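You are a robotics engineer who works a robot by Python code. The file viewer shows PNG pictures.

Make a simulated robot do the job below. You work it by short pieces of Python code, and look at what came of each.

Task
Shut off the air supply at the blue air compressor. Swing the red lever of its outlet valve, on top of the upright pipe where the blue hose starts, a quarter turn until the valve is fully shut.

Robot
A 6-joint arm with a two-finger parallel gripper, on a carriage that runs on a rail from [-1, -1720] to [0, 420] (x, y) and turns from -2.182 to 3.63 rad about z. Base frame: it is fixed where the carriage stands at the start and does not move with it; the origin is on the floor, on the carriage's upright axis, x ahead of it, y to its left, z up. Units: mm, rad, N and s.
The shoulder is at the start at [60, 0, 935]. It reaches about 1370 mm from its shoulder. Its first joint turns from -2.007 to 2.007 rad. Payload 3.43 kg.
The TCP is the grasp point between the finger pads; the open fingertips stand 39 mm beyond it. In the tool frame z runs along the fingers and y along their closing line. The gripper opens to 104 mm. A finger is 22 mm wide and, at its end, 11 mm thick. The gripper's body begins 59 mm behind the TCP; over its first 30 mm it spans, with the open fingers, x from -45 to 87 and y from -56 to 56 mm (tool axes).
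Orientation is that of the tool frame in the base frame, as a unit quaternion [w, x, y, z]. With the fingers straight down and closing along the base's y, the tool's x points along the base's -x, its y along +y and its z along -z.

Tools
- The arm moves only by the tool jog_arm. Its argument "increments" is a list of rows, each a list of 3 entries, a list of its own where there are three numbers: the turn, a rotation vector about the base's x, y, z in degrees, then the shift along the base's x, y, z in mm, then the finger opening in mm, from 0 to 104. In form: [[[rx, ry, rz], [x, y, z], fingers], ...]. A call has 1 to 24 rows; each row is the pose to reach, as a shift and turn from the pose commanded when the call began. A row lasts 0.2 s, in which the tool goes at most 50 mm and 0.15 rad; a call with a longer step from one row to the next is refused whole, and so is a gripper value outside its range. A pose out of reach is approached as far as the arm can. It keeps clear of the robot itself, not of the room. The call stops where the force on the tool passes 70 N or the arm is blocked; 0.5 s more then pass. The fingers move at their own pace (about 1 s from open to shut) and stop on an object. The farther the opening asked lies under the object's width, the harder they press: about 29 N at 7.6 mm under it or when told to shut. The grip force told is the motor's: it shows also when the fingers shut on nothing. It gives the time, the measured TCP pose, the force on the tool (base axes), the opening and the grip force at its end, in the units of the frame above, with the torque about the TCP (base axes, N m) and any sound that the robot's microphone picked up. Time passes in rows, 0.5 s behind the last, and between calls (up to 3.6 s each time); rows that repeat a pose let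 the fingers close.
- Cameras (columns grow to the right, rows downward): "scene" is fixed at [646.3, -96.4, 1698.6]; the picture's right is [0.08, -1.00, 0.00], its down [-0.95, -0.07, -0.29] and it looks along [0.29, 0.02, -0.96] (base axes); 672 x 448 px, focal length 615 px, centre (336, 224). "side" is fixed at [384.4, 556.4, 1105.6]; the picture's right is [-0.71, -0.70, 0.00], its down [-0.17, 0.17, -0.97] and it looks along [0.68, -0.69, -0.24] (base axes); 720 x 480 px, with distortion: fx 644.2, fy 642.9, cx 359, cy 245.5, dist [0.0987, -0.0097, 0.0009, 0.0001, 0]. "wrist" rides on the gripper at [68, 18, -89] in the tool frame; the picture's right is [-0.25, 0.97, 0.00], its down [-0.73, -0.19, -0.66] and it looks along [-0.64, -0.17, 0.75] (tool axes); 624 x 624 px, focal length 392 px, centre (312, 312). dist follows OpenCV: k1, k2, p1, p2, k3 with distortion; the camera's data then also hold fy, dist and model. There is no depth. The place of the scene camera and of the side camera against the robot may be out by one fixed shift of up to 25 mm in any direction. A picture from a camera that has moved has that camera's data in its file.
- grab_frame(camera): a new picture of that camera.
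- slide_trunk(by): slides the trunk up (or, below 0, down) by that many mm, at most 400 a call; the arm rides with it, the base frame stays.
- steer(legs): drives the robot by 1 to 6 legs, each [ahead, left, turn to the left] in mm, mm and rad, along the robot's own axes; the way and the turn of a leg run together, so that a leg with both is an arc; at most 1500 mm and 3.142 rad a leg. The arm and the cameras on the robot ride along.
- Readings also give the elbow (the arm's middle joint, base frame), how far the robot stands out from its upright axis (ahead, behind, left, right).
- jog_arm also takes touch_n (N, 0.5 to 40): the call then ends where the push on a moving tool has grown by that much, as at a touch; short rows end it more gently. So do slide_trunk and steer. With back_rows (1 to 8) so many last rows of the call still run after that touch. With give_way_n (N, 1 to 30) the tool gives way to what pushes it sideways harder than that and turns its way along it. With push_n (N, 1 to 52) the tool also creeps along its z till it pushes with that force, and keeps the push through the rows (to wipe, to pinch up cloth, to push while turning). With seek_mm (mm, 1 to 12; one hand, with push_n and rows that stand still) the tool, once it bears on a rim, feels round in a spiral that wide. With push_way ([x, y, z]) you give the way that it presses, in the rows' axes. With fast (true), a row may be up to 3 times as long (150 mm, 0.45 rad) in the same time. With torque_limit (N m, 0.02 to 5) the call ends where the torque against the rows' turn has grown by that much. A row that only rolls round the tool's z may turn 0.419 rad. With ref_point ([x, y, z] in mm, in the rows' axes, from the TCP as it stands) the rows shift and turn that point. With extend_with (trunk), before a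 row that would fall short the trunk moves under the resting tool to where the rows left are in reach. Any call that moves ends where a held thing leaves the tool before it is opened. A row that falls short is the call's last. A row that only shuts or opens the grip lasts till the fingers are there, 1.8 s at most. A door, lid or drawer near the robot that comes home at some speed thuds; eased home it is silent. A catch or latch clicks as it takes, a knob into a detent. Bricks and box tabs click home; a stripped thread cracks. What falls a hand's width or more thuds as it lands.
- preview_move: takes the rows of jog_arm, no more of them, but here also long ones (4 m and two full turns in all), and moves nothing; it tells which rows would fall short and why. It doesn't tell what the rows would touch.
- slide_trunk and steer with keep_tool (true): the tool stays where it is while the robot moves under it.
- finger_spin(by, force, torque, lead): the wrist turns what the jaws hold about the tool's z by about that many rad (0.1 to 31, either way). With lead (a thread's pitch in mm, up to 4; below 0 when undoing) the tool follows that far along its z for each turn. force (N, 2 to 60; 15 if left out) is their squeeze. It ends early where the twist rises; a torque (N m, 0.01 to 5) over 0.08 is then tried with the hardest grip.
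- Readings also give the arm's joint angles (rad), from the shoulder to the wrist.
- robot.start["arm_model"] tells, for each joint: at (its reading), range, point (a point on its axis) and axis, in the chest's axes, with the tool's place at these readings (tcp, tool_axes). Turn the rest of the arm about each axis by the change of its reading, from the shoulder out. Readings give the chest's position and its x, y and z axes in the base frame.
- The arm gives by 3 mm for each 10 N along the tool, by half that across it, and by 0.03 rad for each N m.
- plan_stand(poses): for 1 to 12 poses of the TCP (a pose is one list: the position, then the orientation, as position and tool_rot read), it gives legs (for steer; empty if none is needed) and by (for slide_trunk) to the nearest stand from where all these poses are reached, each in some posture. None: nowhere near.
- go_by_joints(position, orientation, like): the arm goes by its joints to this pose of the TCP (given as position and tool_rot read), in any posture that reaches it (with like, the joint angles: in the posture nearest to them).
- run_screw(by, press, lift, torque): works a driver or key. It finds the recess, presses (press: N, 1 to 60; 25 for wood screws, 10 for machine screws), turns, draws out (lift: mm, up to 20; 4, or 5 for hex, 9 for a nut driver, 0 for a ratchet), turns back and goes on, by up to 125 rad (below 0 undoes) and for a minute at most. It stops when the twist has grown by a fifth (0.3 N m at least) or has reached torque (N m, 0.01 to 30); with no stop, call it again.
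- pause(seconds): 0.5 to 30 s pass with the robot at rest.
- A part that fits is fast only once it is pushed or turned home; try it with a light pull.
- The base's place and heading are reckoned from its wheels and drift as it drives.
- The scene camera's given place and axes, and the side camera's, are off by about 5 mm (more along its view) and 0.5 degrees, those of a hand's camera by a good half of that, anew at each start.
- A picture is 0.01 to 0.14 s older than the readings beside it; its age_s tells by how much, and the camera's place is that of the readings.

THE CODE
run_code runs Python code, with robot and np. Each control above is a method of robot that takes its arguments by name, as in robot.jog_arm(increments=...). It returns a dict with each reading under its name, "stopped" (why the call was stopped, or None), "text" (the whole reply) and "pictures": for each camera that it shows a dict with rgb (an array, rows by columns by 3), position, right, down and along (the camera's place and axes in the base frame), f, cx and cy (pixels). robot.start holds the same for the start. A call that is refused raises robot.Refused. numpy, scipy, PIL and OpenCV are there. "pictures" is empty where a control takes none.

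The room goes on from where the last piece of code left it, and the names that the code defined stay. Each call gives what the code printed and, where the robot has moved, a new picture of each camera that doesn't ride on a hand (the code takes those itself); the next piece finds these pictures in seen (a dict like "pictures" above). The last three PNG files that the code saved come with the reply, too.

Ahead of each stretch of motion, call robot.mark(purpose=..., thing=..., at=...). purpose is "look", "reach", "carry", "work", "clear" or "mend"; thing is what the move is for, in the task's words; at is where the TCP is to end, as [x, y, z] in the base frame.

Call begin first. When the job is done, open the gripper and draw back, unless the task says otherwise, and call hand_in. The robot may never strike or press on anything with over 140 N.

Request:
begin()

```text
The code runs in /workdir/runs/start0.
t: 0.0
position: [907.5, -379.9, 1061.0]
tool_rot: [0.0, 0.0, 1.0, 0.0]
ft_force: [-0.3, -0.1, -0.6]
moment: [0.02, -0.02, 0.02]
gripper_width: 103.7
grip_force: 0.0
joint angles: [0.421, 0.721, 0.0, 1.276, 0.0, 1.147, -0.421]
elbow: [506.5, -201.4, 1423.2]
trunk travel left (down, up): [-550.0, 440.0]
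robot x, y, heading: [0.2, 4.3, 0.002]
stands out: [974.0, 337.0, 650.0, 1950.0]
chest position: [-0.3, -0.1, 935.0]
chest axes: [[1.0, 0.0, 0.0], [0.0, 1.0, 0.0], [0.0, 0.0, 1.0]]
at 0 s; pictures: scene, side
```

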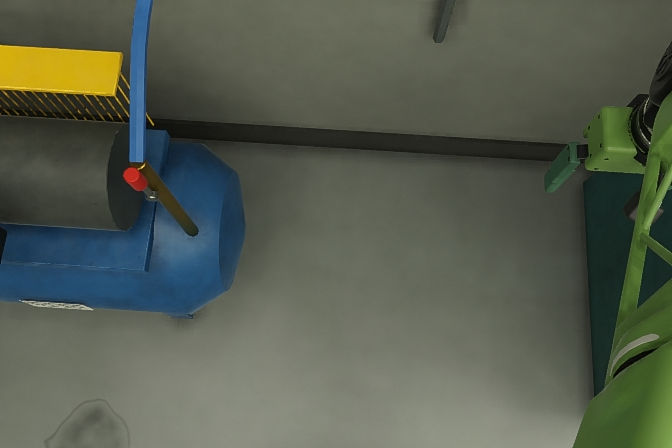

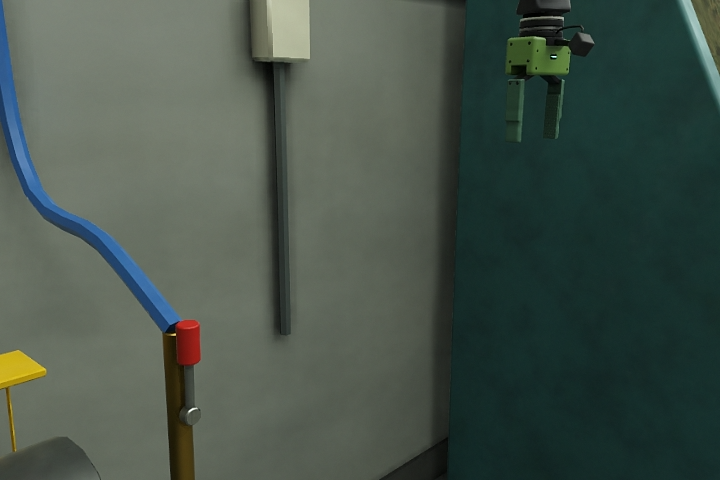

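```python
from PIL import Image
import cv2, os
print(robot.start.keys())
for k,v in robot.start.items():
    if k!='pictures': print(k, v)
P=robot.start['pictures']
for c in P:
    print(c,{k:v for k,v in P[c].items() if k!='rgb'})
def crop(im,box,s,name):
    Image.fromarray(im).crop(box).resize(((box[2]-box[0])*s,(box[3]-box[1])*s),Image.BICUBIC).save(name)
crop(P['scene']['rgb'],(100,130,220,250),8,'a.png')
crop(P['side']['rgb'],(130,300,250,480),6,'b.png')
w=robot.grab_frame(camera='wrist')
print(w.keys())
Image.fromarray(w['pictures']['wrist']['rgb']).save('c.png')
```

```text
dict_keys(['stopped', 'text', 't', 'position', 'tool_rot', 'ft_force', 'moment', 'gripper_width', 'grip_force', 'joint angles', 'elbow', 'trunk travel left (down, up)', 'robot x, y, heading', 'stands out', 'chest position', 'chest axes', 'pictures', 'arm_model'])
stopped None
text t: 0.0
position: [907.5, -379.9, 1061.0]
tool_rot: [0.0, 0.0, 1.0, 0.0]
ft_force: [-0.3, -0.1, -0.6]
moment: [0.02, -0.02, 0.02]
gripper_width: 103.7
grip_force: 0.0
joint angles: [0.421, 0.721, 0.0, 1.276, 0.0, 1.147, -0.421]
elbow: [506.5, -201.4, 1423.2]
trunk travel left (down, up): [-550.0, 440.0]
robot x, y, heading: [0.2, 4.3, 0.002]
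stands out: [974.0, 337.0, 650.0, 1950.0]
chest position: [-0.3, -0.1, 935.0]
chest axes: [[1.0, 0.0, 0.0], [0.0, 1.0, 0.0], [0.0, 0.0, 1.0]]
t 0.0
position [907.5, -379.9, 1061.0]
tool_rot [0.0, 0.0, 1.0, 0.0]
ft_force [-0.3, -0.1, -0.6]
moment [0.02, -0.02, 0.02]
gripper_width 103.7
grip_force 0.0
joint angles [0.421, 0.721, 0.0, 1.276, 0.0, 1.147, -0.421]
elbow [506.5, -201.4, 1423.2]
trunk travel left (down, up) [-550.0, 440.0]
robot x, y, heading [0.2, 4.3, 0.002]
stands out [974.0, 337.0, 650.0, 1950.0]
chest position [-0.3, -0.1, 935.0]
chest axes [[1.0, 0.0, 0.0], [0.0, 1.0, 0.0], [0.0, 0.0, 1.0]]
arm_model {'at': [0.42062, 0.72065, 0.0, 1.27496, 0.0, 1.14598, -0.4208], 'range': [[-1.95477, 1.95477], [-0.31416, 2.70526], [0.0, 0.0], [0.03491, 2.56563], [-2.86234, 2.86234], [-2.00713, 2.00713], [-3.00197, 3.00197]], 'point': [[60.0, 0.0, -100.0], [60.0, 0.0, 0.0], [184.7, -55.8, 155.5], [507.4, -200.2, 487.8], [647.3, -262.8, 469.5], [907.5, -379.1, 340.5], [907.4, -379.1, 270.5]], 'axis': [[0.0, 0.0, -1.0], [0.4084, 0.9128, 0.0], [0.0, 0.0, 0.0], [0.4084, 0.9128, 0.0], [0.8317, -0.3721, -0.4122], [0.4084, 0.9128, 0.0], [-0.0001, 0.0, -1.0]], 'slides': [False, False, False, False, False, False, False], 'tcp': [907.4, -379.1, 126.1], 'tool_axes': [[-1.0, -0.0001, 0.0001], [-0.0001, 1.0, 0.0], [-0.0001, 0.0, -1.0]]}
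scene {'position': array([ 646.3,  -96.4, 1698.6]), 'right': array([ 0.0777, -0.997 ,  0.    ]), 'down': array([-0.954 , -0.0744, -0.2904]), 'along': array([ 0.2895,  0.0226, -0.9569]), 'f': 615.4, 'cx': 336.0, 'cy': 224.0, 'age_s': 0.049}
wrist {'position': array([ 839.8, -361.5, 1149.8]), 'right': array([2.527e-01, 9.675e-01, 5.000e-04]), 'down': array([ 0.7291, -0.1908,  0.6573]), 'along': array([ 0.636 , -0.1658, -0.7537]), 'f': 392.3, 'cx': 312.0, 'cy': 312.0, 'age_s': 0.021}
side {'position': array([ 384.4,  556.4, 1105.6]), 'right': array([-0.7143, -0.6998,  0.    ]), 'down': array([-0.1655,  0.1689, -0.9716]), 'along': array([ 0.68  , -0.694 , -0.2365]), 'f': 644.2, 'cx': 359.0, 'cy': 245.5, 'fy': 642.9, 'dist': array([ 0.0987, -0.0097,  0.0009,  0.0001,  0.    ]), 'model': 'radial', 'age_s': 0.023}
dict_keys(['stopped', 'text', 'taken', 'pictures'])
at 0 s; pictures: a.png, b.png, c.png
```

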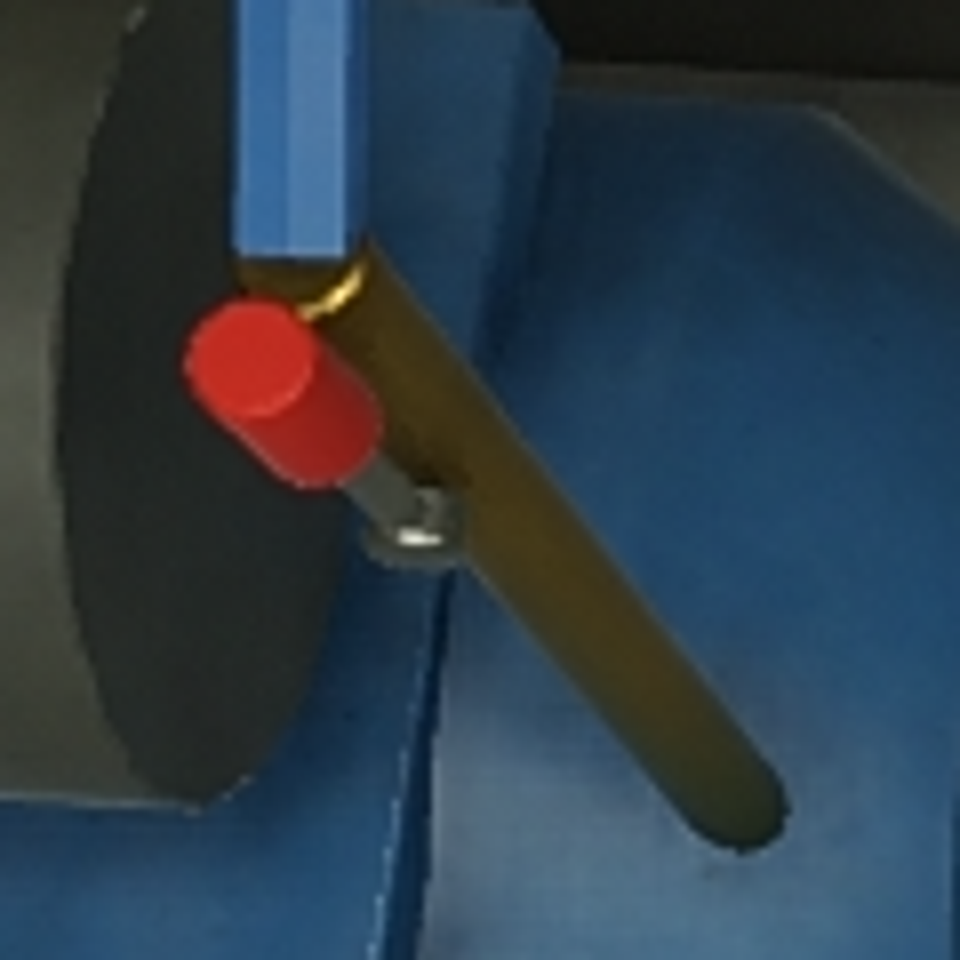

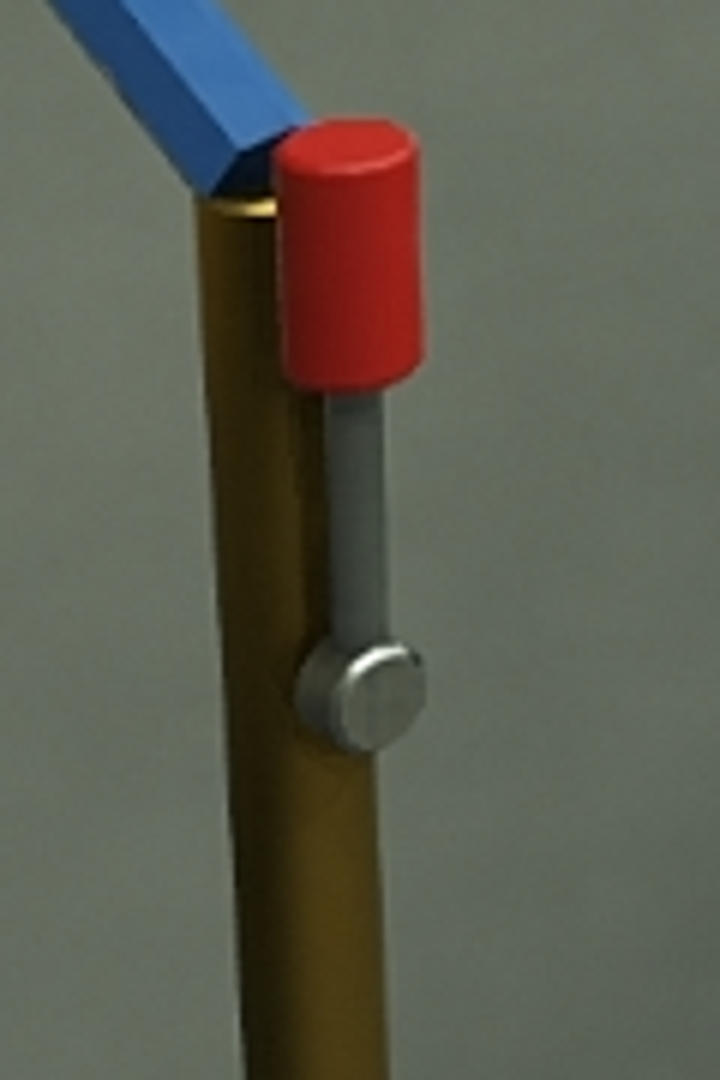

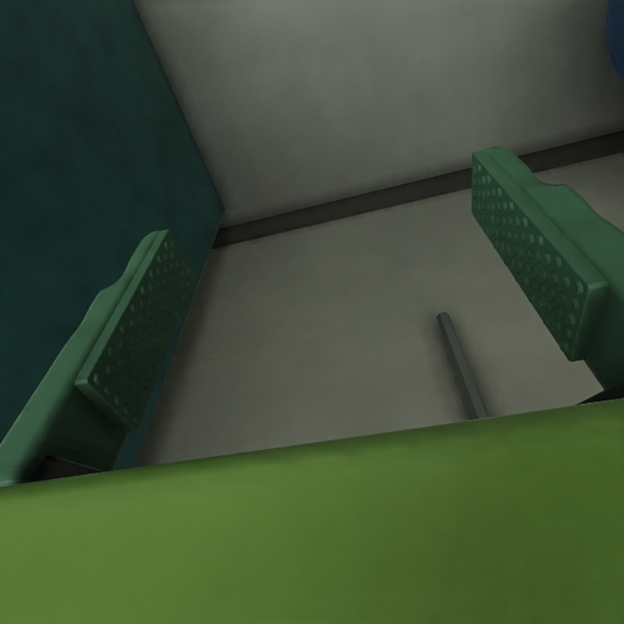

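```python
from scipy.spatial.transform import Rotation as Rot
np.set_printoptions(precision=2,suppress=True)
def ray(c,u,v):
    if 'dist' in c and c['dist'] is not None:
        K=np.array([[c['f'],0,c['cx']],[0,c.get('fy',c['f']),c['cy']],[0,0,1.]])
        x,y=cv2.undistortPoints(np.array([[[u,v]]],float),K,np.array(c['dist'],float))[0,0]
    else: x,y=(u-c['cx'])/c['f'],(v-c['cy'])/c['f']
    d=x*np.array(c['right'])+y*np.array(c['down'])+np.array(c['along'])
    return np.array(c['position'],float),d/np.linalg.norm(d)
def tri(*rs):
    A=np.zeros((3,3));b=np.zeros(3)
    for o,d in rs:
        M=np.eye(3)-np.outer(d,d);A+=M;b+=M@o
    p=np.linalg.solve(A,b)
    return p,[float(np.linalg.norm(np.cross(p-o,d))) for o,d in rs]
def proj(c,p):
    q=np.array(p)-c['position'];x,y,z=q@c['right'],q@c['down'],q@c['along']
    x/=z;y/=z
    if 'dist' in c and c['dist'] is not None:
        k1,k2,p1,p2,k3=c['dist'];r2=x*x+y*y;k=1+k1*r2+k2*r2*r2
        x,y=x*k+2*p1*x*y+p2*(r2+2*x*x),y*k+p1*(r2+2*y*y)+2*p2*x*y
    return np.array([c['cx']+c['f']*x,c['cy']+c.get('fy',c['f'])*y])
sc,sd=P['scene'],P['side']
A=lambda x,y:ray(sc,100+x/8,130+y/8)
B=lambda x,y:ray(sd,130+x/6,300+y/6)
print('top',tri(A(250,358),B(346,145)))
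print('red bottom',tri(A(320,430),B(354,362)))
print('hub face',tri(A(415,553),B(382,698)))
print('pipe top',tri(A(302,262),B(262,190)))
crop(sc['rgb'],(0,0,336,336),3,'a.png')
crop(sd['rgb'],(0,160,360,480),3,'b.png')
# wall base line, floor
for uv in [(170,138),(350,149),(550,160)]:
    o,d=ray(sc,*uv);print(o+d*(-o[2]/d[2]))
print('conduit',tri(ray(sc,438,41),ray(sd,286,334)))
print('finger', tri(ray(sc,548,185),ray(sd,514,140)))
```

```text
top (array([951.27, 226.9 , 866.86]), [2.7806012954445816, 2.780601295444581])
red bottom (array([952.73, 226.84, 826.37]), [2.895718057340398, 2.8957180573401367])
hub face (array([950.17, 226.44, 763.34]), [2.933295910325599, 2.933295910325556])
pipe top (array([977.38, 227.55, 851.34]), [3.896694919590613, 3.8966949195904985])
[1391.24  463.3     0.  ]
[1397.5   -79.84    0.  ]
[1408.32 -676.28    0.  ]
conduit (array([1384.78, -247.3 ,  603.43]), [1.2656869501380972, 1.2656869501378514])
finger (array([ 915.17, -322.32, 1028.25]), [0.2318274986052158, 0.2318274986048831])
at 0 s; pictures: a.png, b.png
```

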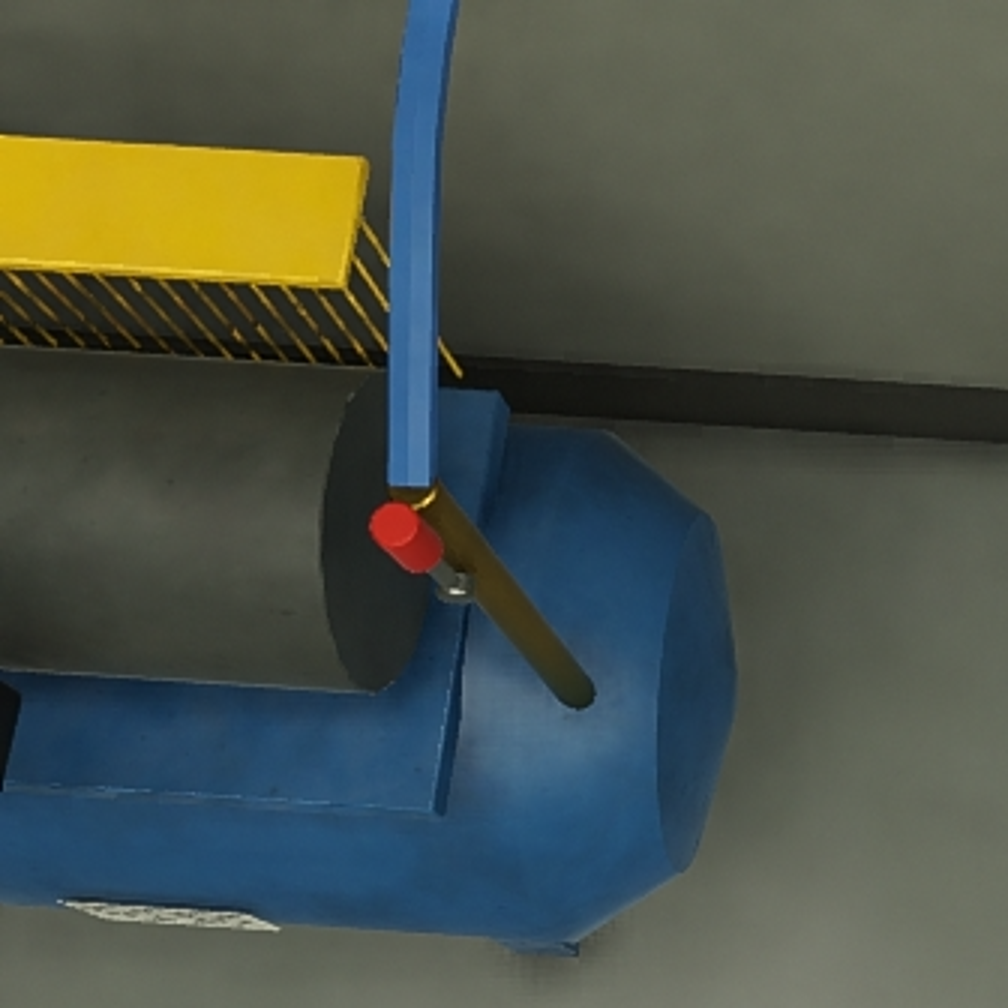

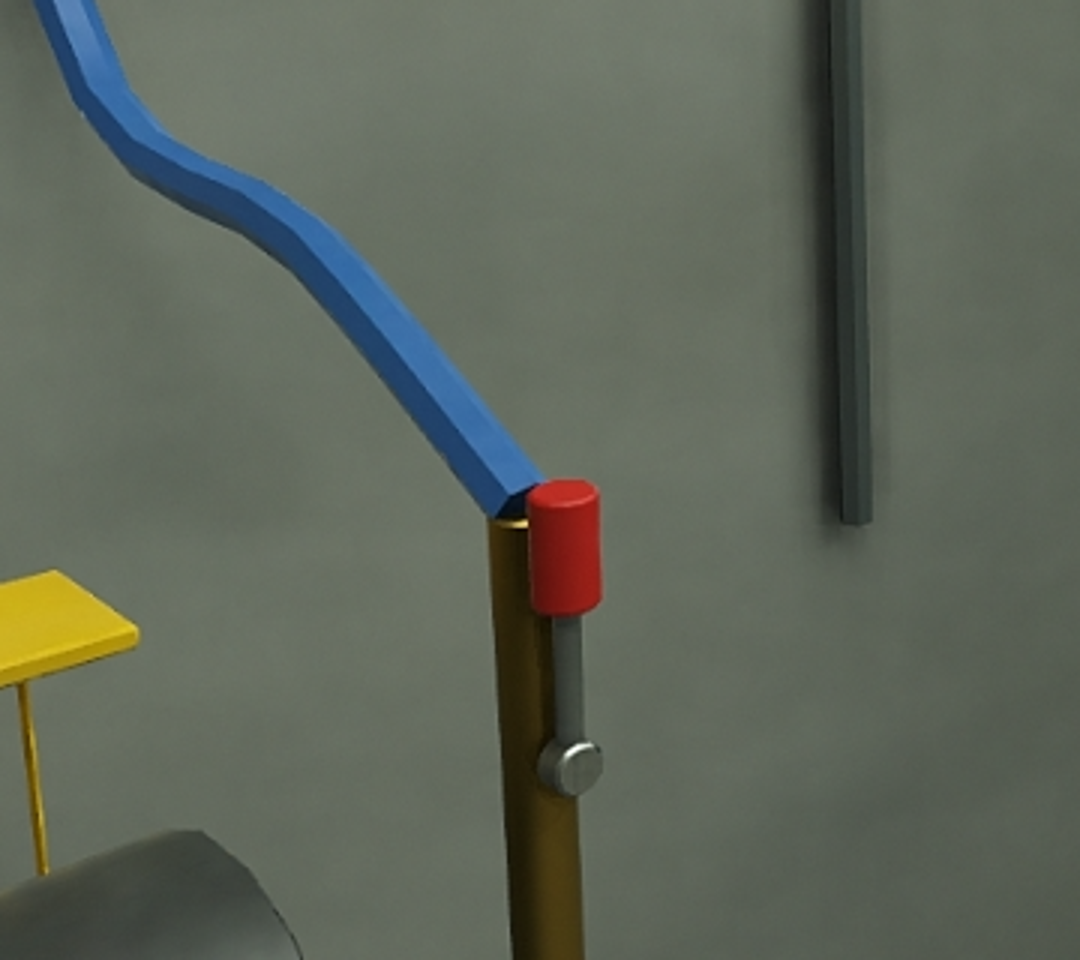

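```python
from scipy.optimize import least_squares
am=robot.start['arm_model']; q0=np.array(am['at']); chest=np.array(robot.start['chest position'])
def fk(q,full=False):
    R=np.eye(3);t=np.zeros(3);pts=[]
    for i in range(7):
        a=np.array(am['axis'][i]);p=np.array(am['point'][i]);pts.append(R@p+t+chest)
        if np.linalg.norm(a)<.5: continue
        Ri=Rot.from_rotvec(a/np.linalg.norm(a)*(q[i]-q0[i])).as_matrix()
        t=R@(p-Ri@p)+t;R=R@Ri
    T=R@np.array(am['tcp'])+t+chest; M=R@np.array(am['tool_axes']).T
    return (T,M,pts) if full else (T,M)
def ik(p,M,qi):
    idx=[0,1,3,4,5,6]
    def f(x):
        q=np.zeros(7);q[idx]=x;T,R=fk(q)
        return np.r_[T-p,300*Rot.from_matrix(R@M.T).as_rotvec()]
    s=least_squares(f,np.array(qi)[idx]);q=np.zeros(7);q[idx]=s.x
    return q,s.cost
def quat(M):
    x,y,z,w=Rot.from_matrix(M).as_quat();return [w,x,y,z]
def mat(q): return Rot.from_quat([q[1],q[2],q[3],q[0]]).as_matrix()
M0=np.array([[0,0,-1],[0,1,0],[1,0,0]],float).T
print(np.linalg.det(M0),quat(M0))
pre=np.array([830,227,848.])
qp,c=ik(pre,M0,[-.3,.5,0,2,0,-1,0]);print(qp,c)
for s in np.linspace(0,1,11):
    T,R,pts=fk(q0+(qp-q0)*s,True);print(round(s,1),T,T+39*R[:,2],pts[3],pts[5])
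hub=np.array([951,227,763.]);g=np.array([921,227,848.]);q=qp
for a in [0,30,60,90,-45,-90]:
    Rx=Rot.from_rotvec([np.radians(a),0,0]).as_matrix()
    p=hub+Rx@(g-hub);q,c=ik(p,Rx@M0,q);print(a,p,q,round(c,3))
```

```text
1.0 [np.float64(0.7071067811865475), np.float64(0.0), np.float64(0.7071067811865475), np.float64(0.0)]
[-0.39  0.93  0.    2.27  0.39 -1.62  0.02] 6.07652608465379e-25
0.0 [ 907.1 -379.2 1061.1] [ 907.1 -379.2 1022.1] [ 507.1 -200.3 1422.8] [ 907.2 -379.2 1275.5]
0.1 [ 958.53 -311.12 1001.84] [ 964.66 -312.07  963.33] [ 531.35 -166.89 1412.41] [ 924.92 -305.94 1213.52]
0.2 [ 996.72 -238.73  950.5 ] [1008.8  -240.19  913.45] [ 552.86 -130.79 1401.81] [ 930.34 -230.71 1154.21]
0.3 [1020.74 -165.27  907.41] [1038.42 -167.03  872.69] [ 571.33  -92.26 1391.01] [ 923.59 -155.58 1098.29]
0.4 [1030.4   -93.56  872.74] [1053.19  -95.56  841.16] [ 586.5   -51.56 1380.  ] [ 905.15  -82.56 1046.4 ]
0.5 [1026.09  -25.78  846.67] [1053.42  -28.02  818.94] [ 598.16   -9.   1368.8 ] [875.87 -13.46 999.15]
0.6 [1008.61   36.62  829.35] [1039.85   34.18  806.13] [ 606.08   35.09 1357.41] [836.93  50.08 957.07]
0.7 [979.06  92.93 820.94] [1013.51   90.43  802.82] [ 610.1    80.37 1345.83] [789.73 106.75 920.6 ]
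0.8 [938.66 143.09 821.44] [975.54 140.84 808.96] [ 610.09  126.46 1334.07] [735.93 155.52 890.1 ]
0.9 [888.61 187.54 830.64] [927.05 186.06 824.25] [ 605.93  172.98 1322.13] [677.28 195.71 865.87]
1.0 [830. 227. 848.] [869. 227. 848.] [ 597.57  219.55 1310.03] [615.6  227.04 848.07]
0 [921. 227. 848.] [-0.34  0.95  0.    2.08  0.34 -1.46 -0.04] 0.0
30 [921.   184.5  836.61] [-0.28  0.96  0.    2.11  0.28 -1.5   0.5 ] 0.0
60 [921.   153.39 805.5 ] [-0.23  1.01  0.    2.11  0.23 -1.55  1.04] 0.0
90 [921. 142. 763.] [-0.22  1.07  0.    2.1   0.22 -1.6   1.58] 0.0
-45 [921.  287.1 823.1] [-0.42  0.99  0.    2.02  0.42 -1.45 -0.84] 0.0
-90 [921. 312. 763.] [-0.45  1.08  0.    1.97  0.45 -1.49 -1.61] 0.0
at 0 s; pictures: none, as the robot has not moved
```

```python
hand=np.array([[x,y,z] for x in(-11,11) for y in(-66,-52,52,66) for z in(39,0,-40)]+[[x,y,z] for x in(-45,87) for y in(-56,56) for z in(-59,-90)]+[[100,40,-89]])
def clear(qa,qb):
    m=1e9
    for s in np.linspace(0,1,101):
        T,R=fk(qa+(qb-qa)*s);H=T+hand@R.T
        for c in ([951,227],[977,227]):
            d=np.hypot(np.linalg.norm(H[:,:2]-c,axis=1)-13,np.maximum(H[:,2]-880,0)).min();m=min(m,d)
    return m
for p in [(800,227,848),(770,227,848),(740,227,848),(710,227,848),(770,200,860),(790,180,860),(760,210,870),(800,150,860)]:
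    q,c=ik(np.array(p,float),M0,qp);print(p,q,round(clear(q0,q)))
```

```text
(800, 227, 848) [-0.41  0.93  0.    2.33  0.41 -1.68  0.05] 0
(770, 227, 848) [-0.43  0.93  0.    2.39  0.44 -1.73  0.08] 7
(740, 227, 848) [-0.45  0.94  0.    2.45  0.47 -1.79  0.11] 18
(710, 227, 848) [-0.48  0.95  0.    2.5   0.5  -1.84  0.15] 29
(770, 200, 860) [-0.38  0.91  0.    2.42  0.39 -1.74  0.07] 28
(790, 180, 860) [-0.34  0.91  0.    2.39  0.34 -1.72  0.05] 36
(760, 210, 870) [-0.41  0.89  0.    2.43  0.41 -1.74  0.07] 24
(800, 150, 860) [-0.28  0.91  0.    2.39  0.28 -1.72  0.04] 56
at 0 s; pictures: none, as the robot has not moved
```

```python
pre=np.array([800,150,860.]);qp,c=ik(pre,M0,qp)
robot.mark(purpose='reach',thing='red lever of the outlet valve',at=pre.tolist())
r=robot.go_by_joints(position=pre.tolist(),orientation=[float(v) for v in quat(M0)],like=qp.tolist())
print(r['text'])
w1=robot.grab_frame(camera='wrist')['pictures']['wrist'];r1=r
Image.fromarray(w1['rgb']).save('c.png');print({k:v for k,v in w1.items() if k!='rgb'})
```

```text
t: 6.4
position: [800.4, 149.0, 859.6]
tool_rot: [0.707, -0.002, 0.707, 0.002]
ft_force: [0.6, -0.3, -0.6]
moment: [0.02, 0.03, 0.03]
gripper_width: 103.7
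grip_force: 0.1
joint angles: [-0.276, 0.911, 0.0, 2.389, 0.278, -1.723, 0.044]
elbow: [612.0, 152.8, 1320.2]
trunk travel left (down, up): [-550.0, 440.0]
robot x, y, heading: [0.2, 4.3, 0.002]
stands out: [840.0, 337.0, 650.0, 1950.0]
chest position: [-0.2, -0.1, 935.0]
chest axes: [[1.0, 0.0, -0.0001], [0.0, 1.0, -0.0001], [0.0001, 0.0001, 1.0]]
{'position': array([712.2, 167.4, 790.6]), 'right': array([-0.  ,  0.97,  0.25]), 'down': array([-0.66, -0.19,  0.73]), 'along': array([ 0.75, -0.16,  0.64]), 'f': 392.3, 'cx': 312.0, 'cy': 312.0, 'age_s': 0.024}
at 6 s; pictures: scene, side, c.png
```

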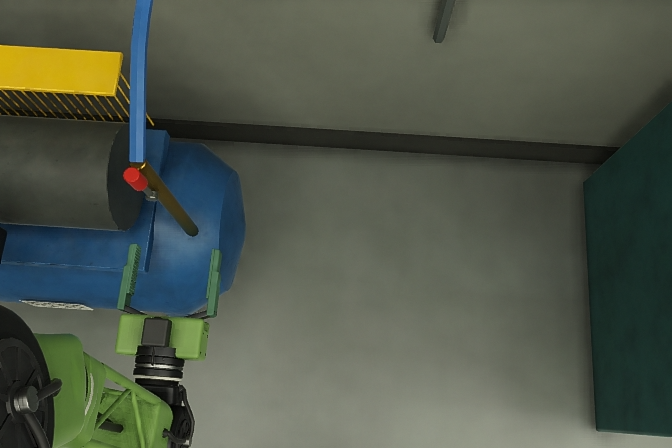

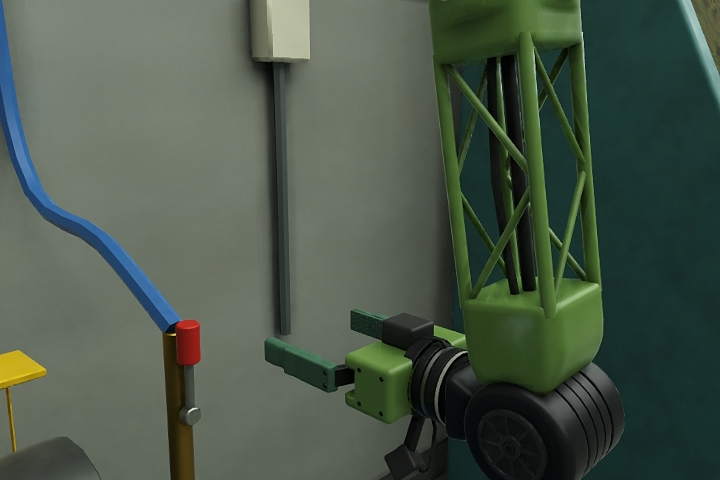

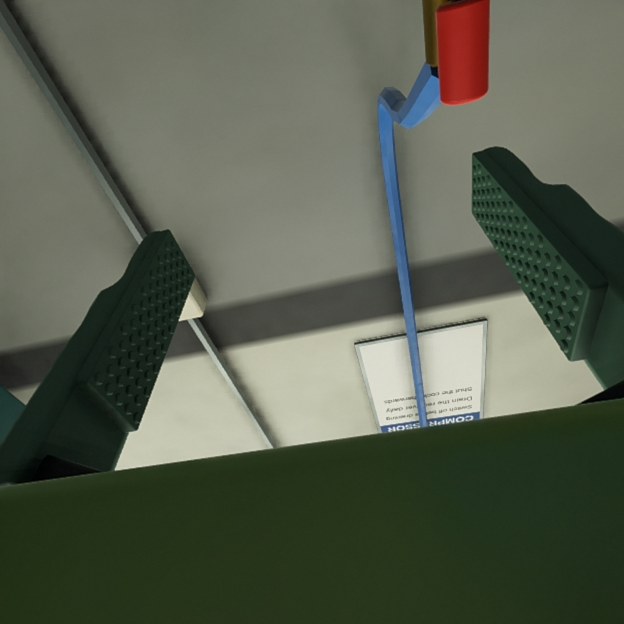

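```python
S1=seen
T=np.array(r1['position']);R=mat(r1['tool_rot'])
def overlay(c,box,s,name,pts):
    im=np.array(Image.fromarray(c['rgb']).crop(box).resize(((box[2]-box[0])*s,(box[3]-box[1])*s),Image.BICUBIC))
    for p in pts:
        u=(proj(c,p)-box[:2])*s
        cv2.circle(im,(int(u[0]),int(u[1])),3,(255,255,0),-1)
    Image.fromarray(im).save(name)
tips=[T+R@np.array([x,y,39]) for x in(-11,11) for y in(-63,-52,52,63)]
overlay(S1['scene'],(110,230,230,330),9,'a.png',tips)
overlay(S1['side'],(255,295,395,400),8,'b.png',tips)
circ=lambda c,rr:[np.array(c)+rr*np.array([np.cos(a),np.sin(a),0]) for a in np.linspace(0,6.28,24)]
overlay(w1,(400,0,540,200),5,'c.png',tips+circ([951.5,226.9,866.9],12)+circ([951.5,226.9,826.4],12))
```

```text
at 6 s; pictures: a.png, b.png, c.png
```

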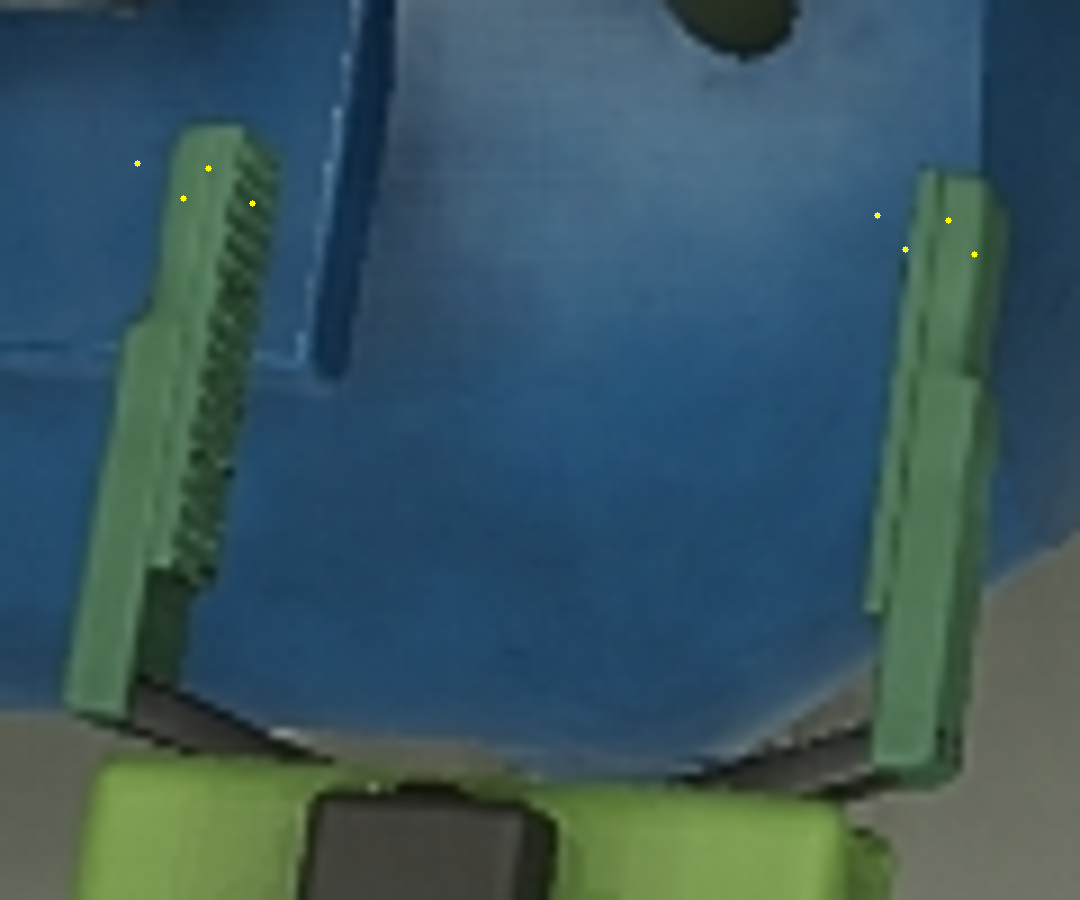

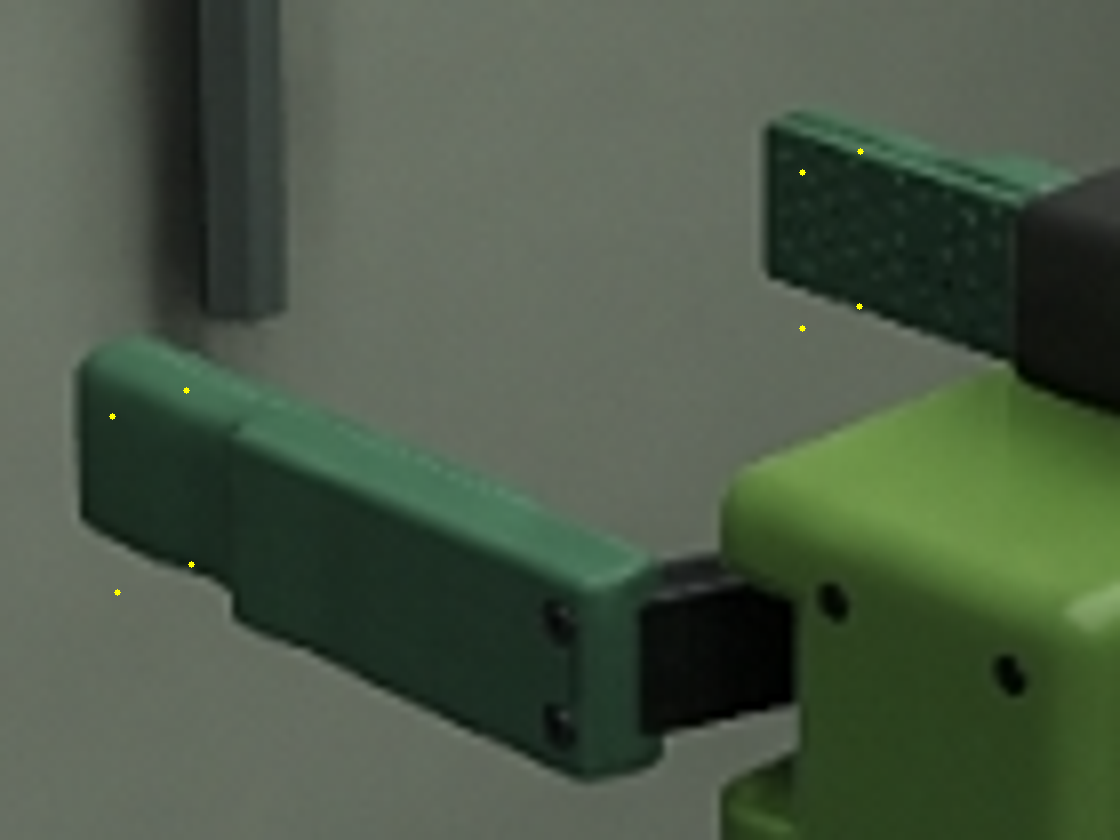

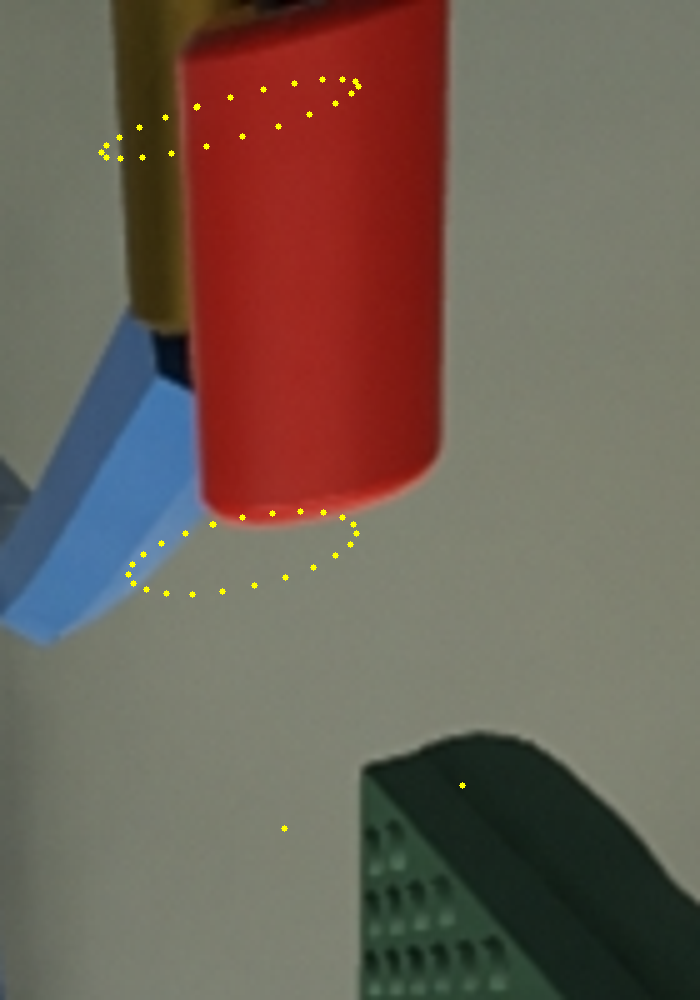

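```python
overlay(w1,(60,215,240,445),4,'a.png',tips)
overlay(w1,(445,135,624,375),4,'b.png',tips)
s0=P['side']
T0=np.array(robot.start['position']);R0=mat(robot.start['tool_rot'])
tips0=[T0+R0@np.array([x,y,39]) for x in(-11,11) for y in(-63,-52,52,63)]
overlay(s0,(490,70,580,155),10,'c.png',tips0)
```

```text
at 6 s; pictures: a.png, b.png, c.png
```

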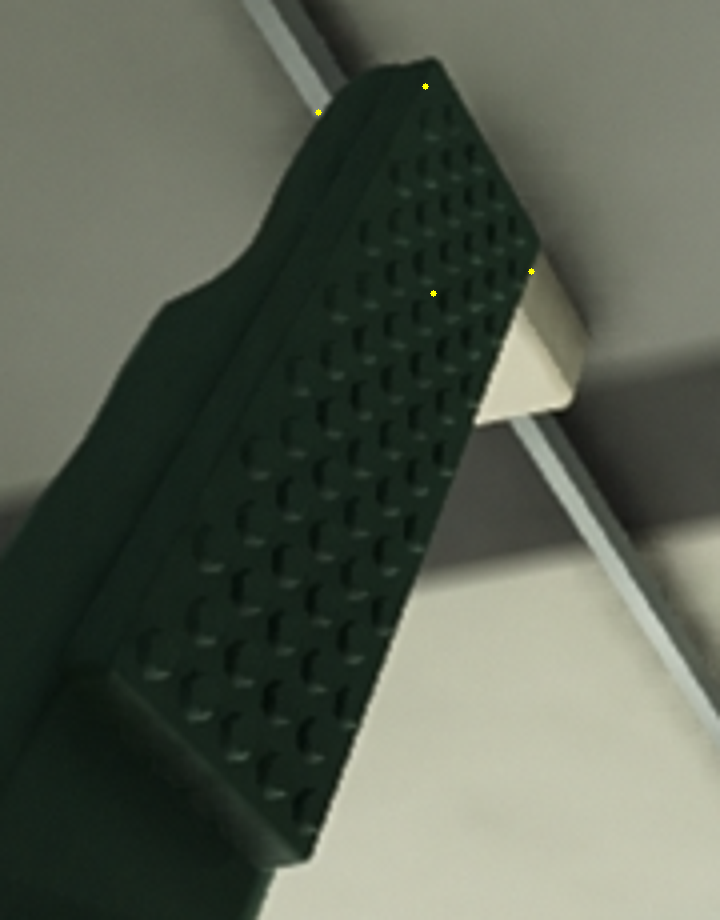

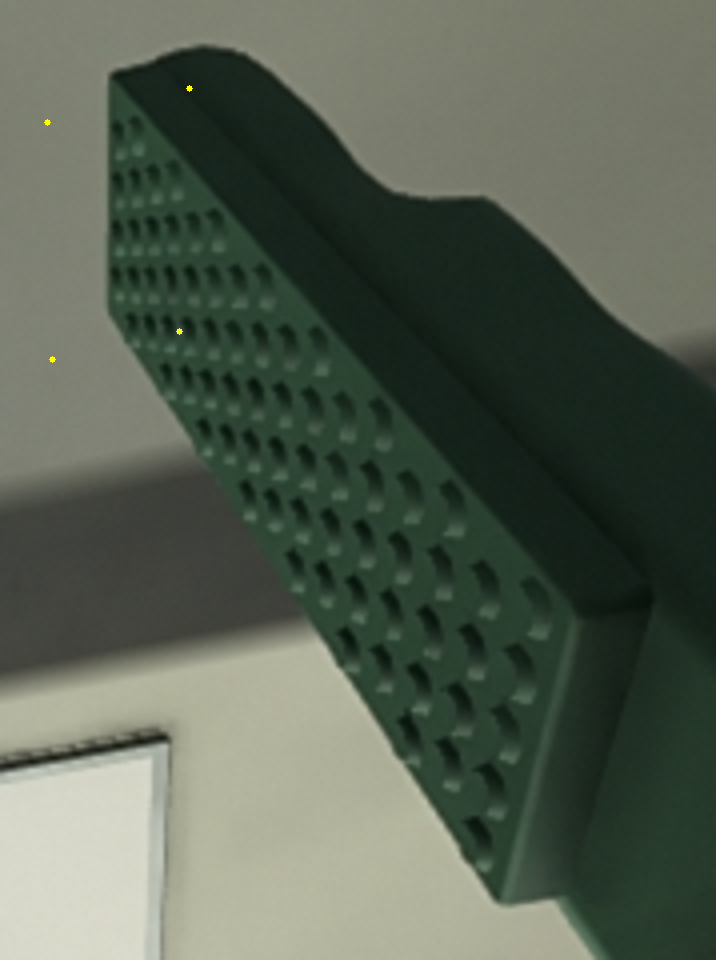

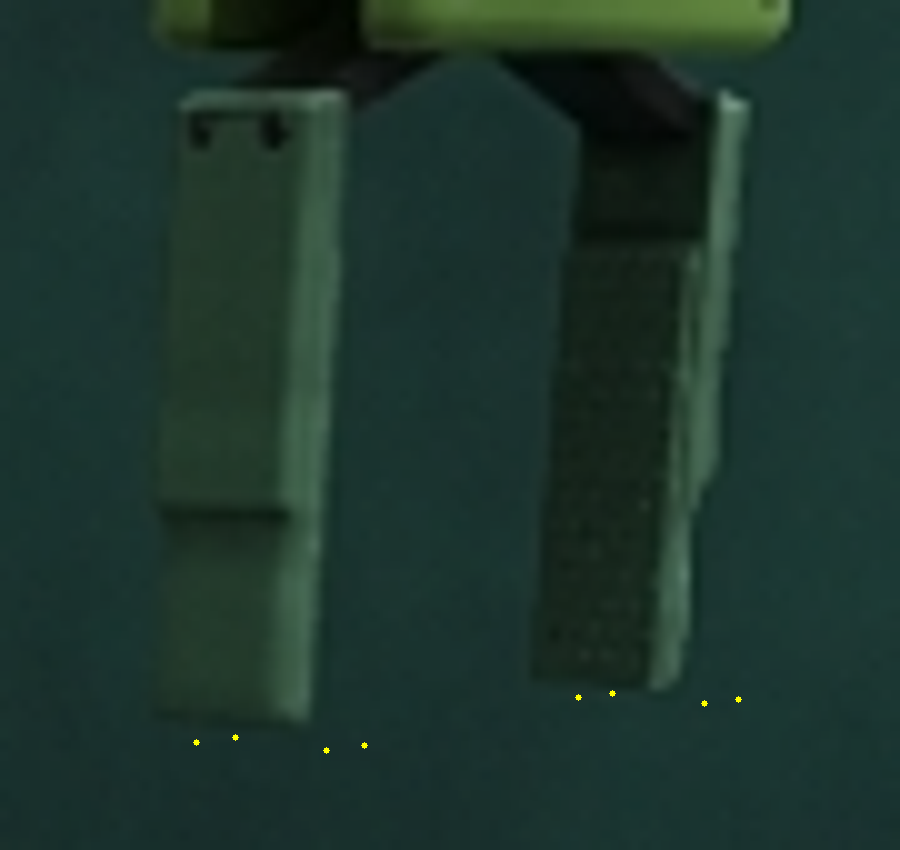

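```python
from scipy.spatial import ConvexHull
def adj(c,dp,dr):
    c=dict(c);Q=Rot.from_rotvec(dr).as_matrix()
    c['position']=np.array(c['position'])+dp
    for k in('right','down','along'):c[k]=Q@np.array(c[k])
    return c
def projN(c,Pn):
    q=np.atleast_2d(Pn)-c['position'];z=q@c['along'];x=q@c['right']/z;y=q@c['down']/z
    if c.get('dist') is not None:
        k1,k2,p1,p2,k3=c['dist'];r2=x*x+y*y;k=1+k1*r2+k2*r2*r2
        x,y=x*k+2*p1*x*y+p2*(r2+2*x*x),y*k+p1*(r2+2*y*y)+2*p2*x*y
    return np.c_[c['cx']+c['f']*x,c['cy']+c.get('fy',c['f'])*y]
def redcont(c,box,s=6):
    im=np.array(Image.fromarray(c['rgb']).crop(box).resize(((box[2]-box[0])*s,(box[3]-box[1])*s),Image.BICUBIC)).astype(float)
    m=((im[...,0]-im[...,1])/(im[...,0]+im[...,1]+20)>0.33).astype(np.uint8)
    cs,_=cv2.findContours(m,cv2.RETR_EXTERNAL,cv2.CHAIN_APPROX_NONE);k=max(cs,key=len)[:,0,:].astype(float)
    k=k[(k[:,1]>3)&(k[:,0]>3)];k=k[::max(1,len(k)//60)]
    return (k+.5)/s+box[:2]
def cylpts(c,z0,z1,rr,e=2):
    a=np.linspace(0,2*np.pi,40,endpoint=False);o=[]
    for z,r_ in[(z0,rr-e),(z0+.3*e,rr-.3*e),(z0+e,rr),(z1-e,rr),(z1-.3*e,rr-.3*e),(z1,rr-e)]:
        o.append(np.c_[c[0]+r_*np.cos(a),c[1]+r_*np.sin(a),np.full(40,z)])
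    return np.vstack(o)
def sdist(uv,k):
    h=ConvexHull(uv).equations;return (k@h[:,:2].T+h[:,2]).max(1)
W=lambda x,y,b,s:np.array([b[0]+x/s,b[1]+y/s])
# (camera kind, cam, T, R, side, toolx, tip/back, uv, sigma)
obs=[]
for sy,b,L in[(-1,(60,215),[(437,57),(541,240),(110,668),(312,858)]),(1,(445,135),[(110,73),(108,308),(575,615),(500,903)])]:
    for (sx,e),uv in zip([(1,0),(-1,0),(1,1),(-1,1)],L):obs.append(('w',w1,T,R,sy,sx,e,W(*uv,b,4),1.2))
for sy,sx,e,uv in[(1,-1,0,(243,127)),(1,1,0,(282,160)),(-1,-1,0,(920,172)),(1,-1,1,(172,563)),(1,1,1,(215,580)),(-1,-1,1,(865,610))]:obs.append(('sc',sc,T,R,sy,sx,e,W(*uv,(110,230),9),.6))
for sy,sx,e,uv in[(-1,-1,0,(766,125)),(-1,1,0,(766,273)),(1,-1,0,(143,335))]:obs.append(('sd',sd,T,R,sy,sx,e,W(*uv,(255,295),8),.6))
for sy,sx,e,uv in[(-1,-1,0,(530,678)),(-1,1,0,(652,688)),(-1,-1,1,(568,240)),(-1,1,1,(695,243))]:obs.append(('sd',sd,T0,R0,sy,sx,e,W(*uv,(490,70),10),.8))
conts=[('sc',sc,None,redcont(sc,(110,155,165,205))),('sd',sd,None,redcont(sd,(165,310,215,375))),('w',w1,R,redcont(w1,(420,0,510,120)))]
def cam(x,k,c,R=None):
    if k=='sc':return adj(c,x[0:3]+x[3:6],x[6:9])
    if k=='sd':return adj(c,x[0:3]+x[9:12],x[12:15])
    return adj(c,R@x[15:18],R@x[18:21])
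def res(x):
    o=[x[0:3]/14,x[3:6]/4,x[6:9]/.007,x[9:12]/4,x[12:15]/.007,x[15:18]/2.5,x[18:21]/.005,[(x[21]-52)/1,(x[22]-11)/1,(x[23]-39)/.7]]
    for k,c,T_,R_,sy,sx,e,uv,sg in obs:
        p=T_+R_@np.array([sx*x[22],sy*x[21],x[24] if e else x[23]])
        o.append((projN(cam(x,k,c,R_),p)[0]-uv)/sg)
    C=cylpts(x[25:27],x[27],x[28],x[29])
    for k,c,R_,kk in conts:o.append(sdist(projN(cam(x,k,c,R_),C),kk)/1.5)
    return np.concatenate(o)
x0=np.r_[np.zeros(21),52,11,39,-25,945,230,818,860,12]
s=least_squares(res,x0,x_scale='jac');X=s.x
sig=np.sqrt(np.diag(np.linalg.inv(s.jac.T@s.jac)))
print(s.cost,X[:21],'\n',X[21:],'\n',sig[21:]);print(s.fun[24:24+2*len(obs)])
scA,sdA=cam(X,'sc',sc),cam(X,'sd',sd)
A=lambda x,y:ray(scA,100+x/8,130+y/8)
B=lambda x,y:ray(sdA,130+x/6,300+y/6)
print('hub face',tri(A(415,553),B(382,698)))
print('pipe top',tri(A(302,262),B(262,190)))
```

```text
22.940325383590917 [-6.51  3.1  -3.36 -0.51  0.72  2.51  0.    0.   -0.01 -0.02 -0.47 -2.79
 -0.    0.   -0.   -2.79 -4.23  0.86 -0.   -0.    0.  ] 
 [ 52.83  10.44  39.1  -30.06 944.3  229.65 823.09 864.01  11.5 ] 
 [0.36 0.15 0.64 0.8  1.18 0.63 0.56 0.46 0.12]
[ 0.35  0.5   0.05  0.23  0.42 -0.46 -0.72  0.61 -0.27  0.57 -0.16  0.41
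 -0.21 -0.97 -0.16  0.16 -0.34 -0.55  0.08 -0.39 -0.05 -1.04 -0.54  0.49
 -0.38  1.85 -0.26  0.03  0.09  0.19  0.1   0.05 -0.19  0.77  0.54 -0.17
  0.06 -0.71  0.06  0.5  -0.71  0.07]
hub face (array([941.42, 229.32, 760.81]), [0.5576550671309324, 0.5576550671307725])
pipe top (array([969.29, 230.15, 848.11]), [1.5315259713966802, 1.5315259713966198])
at 6 s; pictures: none, as the robot has not moved
```

```python
cmd=np.array([800,150,860.])
goal=np.array([858,230.2,845.])
rows=[]
n=7
for i in range(1,n+1):
    t=i/n;e=t*t*(3-2*t)
    d=(goal-cmd)*np.array([e**1.4,e**.8,e])
    rows.append([[0,0,0],d.tolist(),float(104-(104-42)*min(1,t*1.3))])
robot.mark(purpose='reach',thing='red lever of the outlet valve',at=goal.tolist())
r2=robot.jog_arm(increments=rows);print(r2['text']);cmd=goal
w2=robot.grab_frame(camera='wrist')['pictures']['wrist']
Image.fromarray(w2['rgb']).save('c.png')
```

```text
t: 8.3
position: [858.7, 230.5, 845.8]
tool_rot: [0.709, -0.001, 0.705, 0.001]
ft_force: [-0.2, -0.2, 0.5]
moment: [0.02, 0.02, 0.01]
gripper_width: 41.8
grip_force: 0.1
joint angles: [-0.375, 0.941, 0.0, 2.208, 0.374, -1.581, 0.003]
elbow: [604.8, 211.8, 1305.7]
joints allow a turn about the tool's z of: [2.967, -2.967]
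trunk travel left (down, up): [-550.0, 440.0]
robot x, y, heading: [0.2, 4.3, 0.002]
stands out: [887.0, 338.0, 650.0, 1950.0]
chest position: [-0.4, -0.1, 935.0]
chest axes: [[1.0, 0.0, 0.0001], [0.0, 1.0, 0.0], [-0.0001, 0.0, 1.0]]
at 8 s; pictures: scene, side, c.png
```

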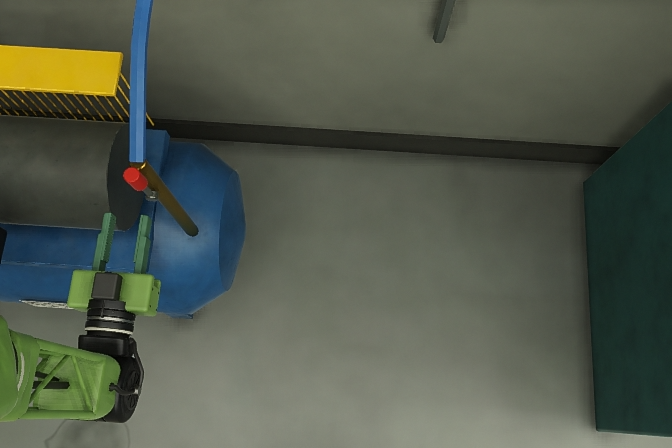

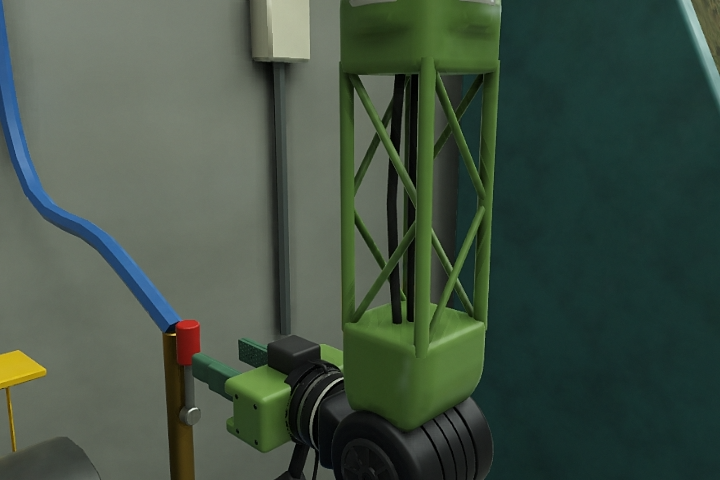

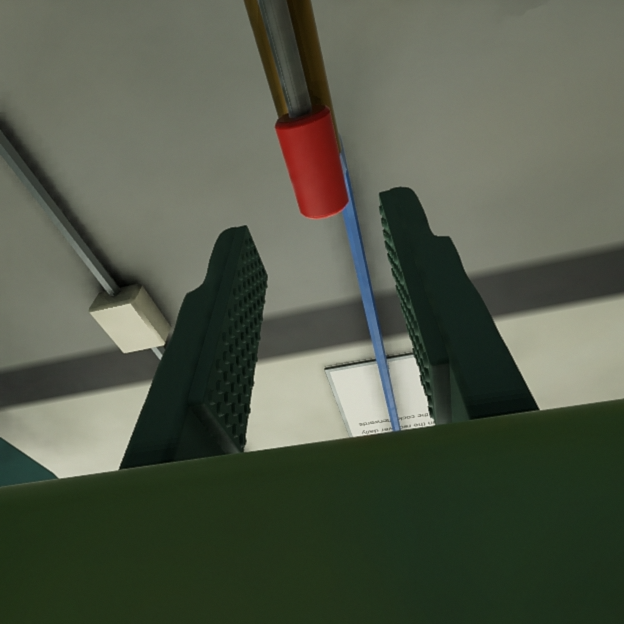

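```python
S2=seen
T2=np.array(r2['position']);R2=mat(r2['tool_rot'])
tips2=[T2+R2@np.array([x,y,z]) for x in(-10.5,10.5) for y in(-21.7,21.7) for z in (39,-30)]
lev=circ([X[25],X[26],X[27]],11.5)+circ([X[25],X[26],X[28]],11.5)
overlay(cam(X,'sc',S2['scene']),(85,150,185,280),8,'a.png',tips2+lev)
overlay(cam(X,'sd',S2['side']),(155,310,285,435),8,'b.png',tips2+lev)
overlay(cam(X,'w',w2,R2),(180,0,460,300),4,'c.png',tips2+lev)
```

```text
at 8 s; pictures: a.png, b.png, c.png
```

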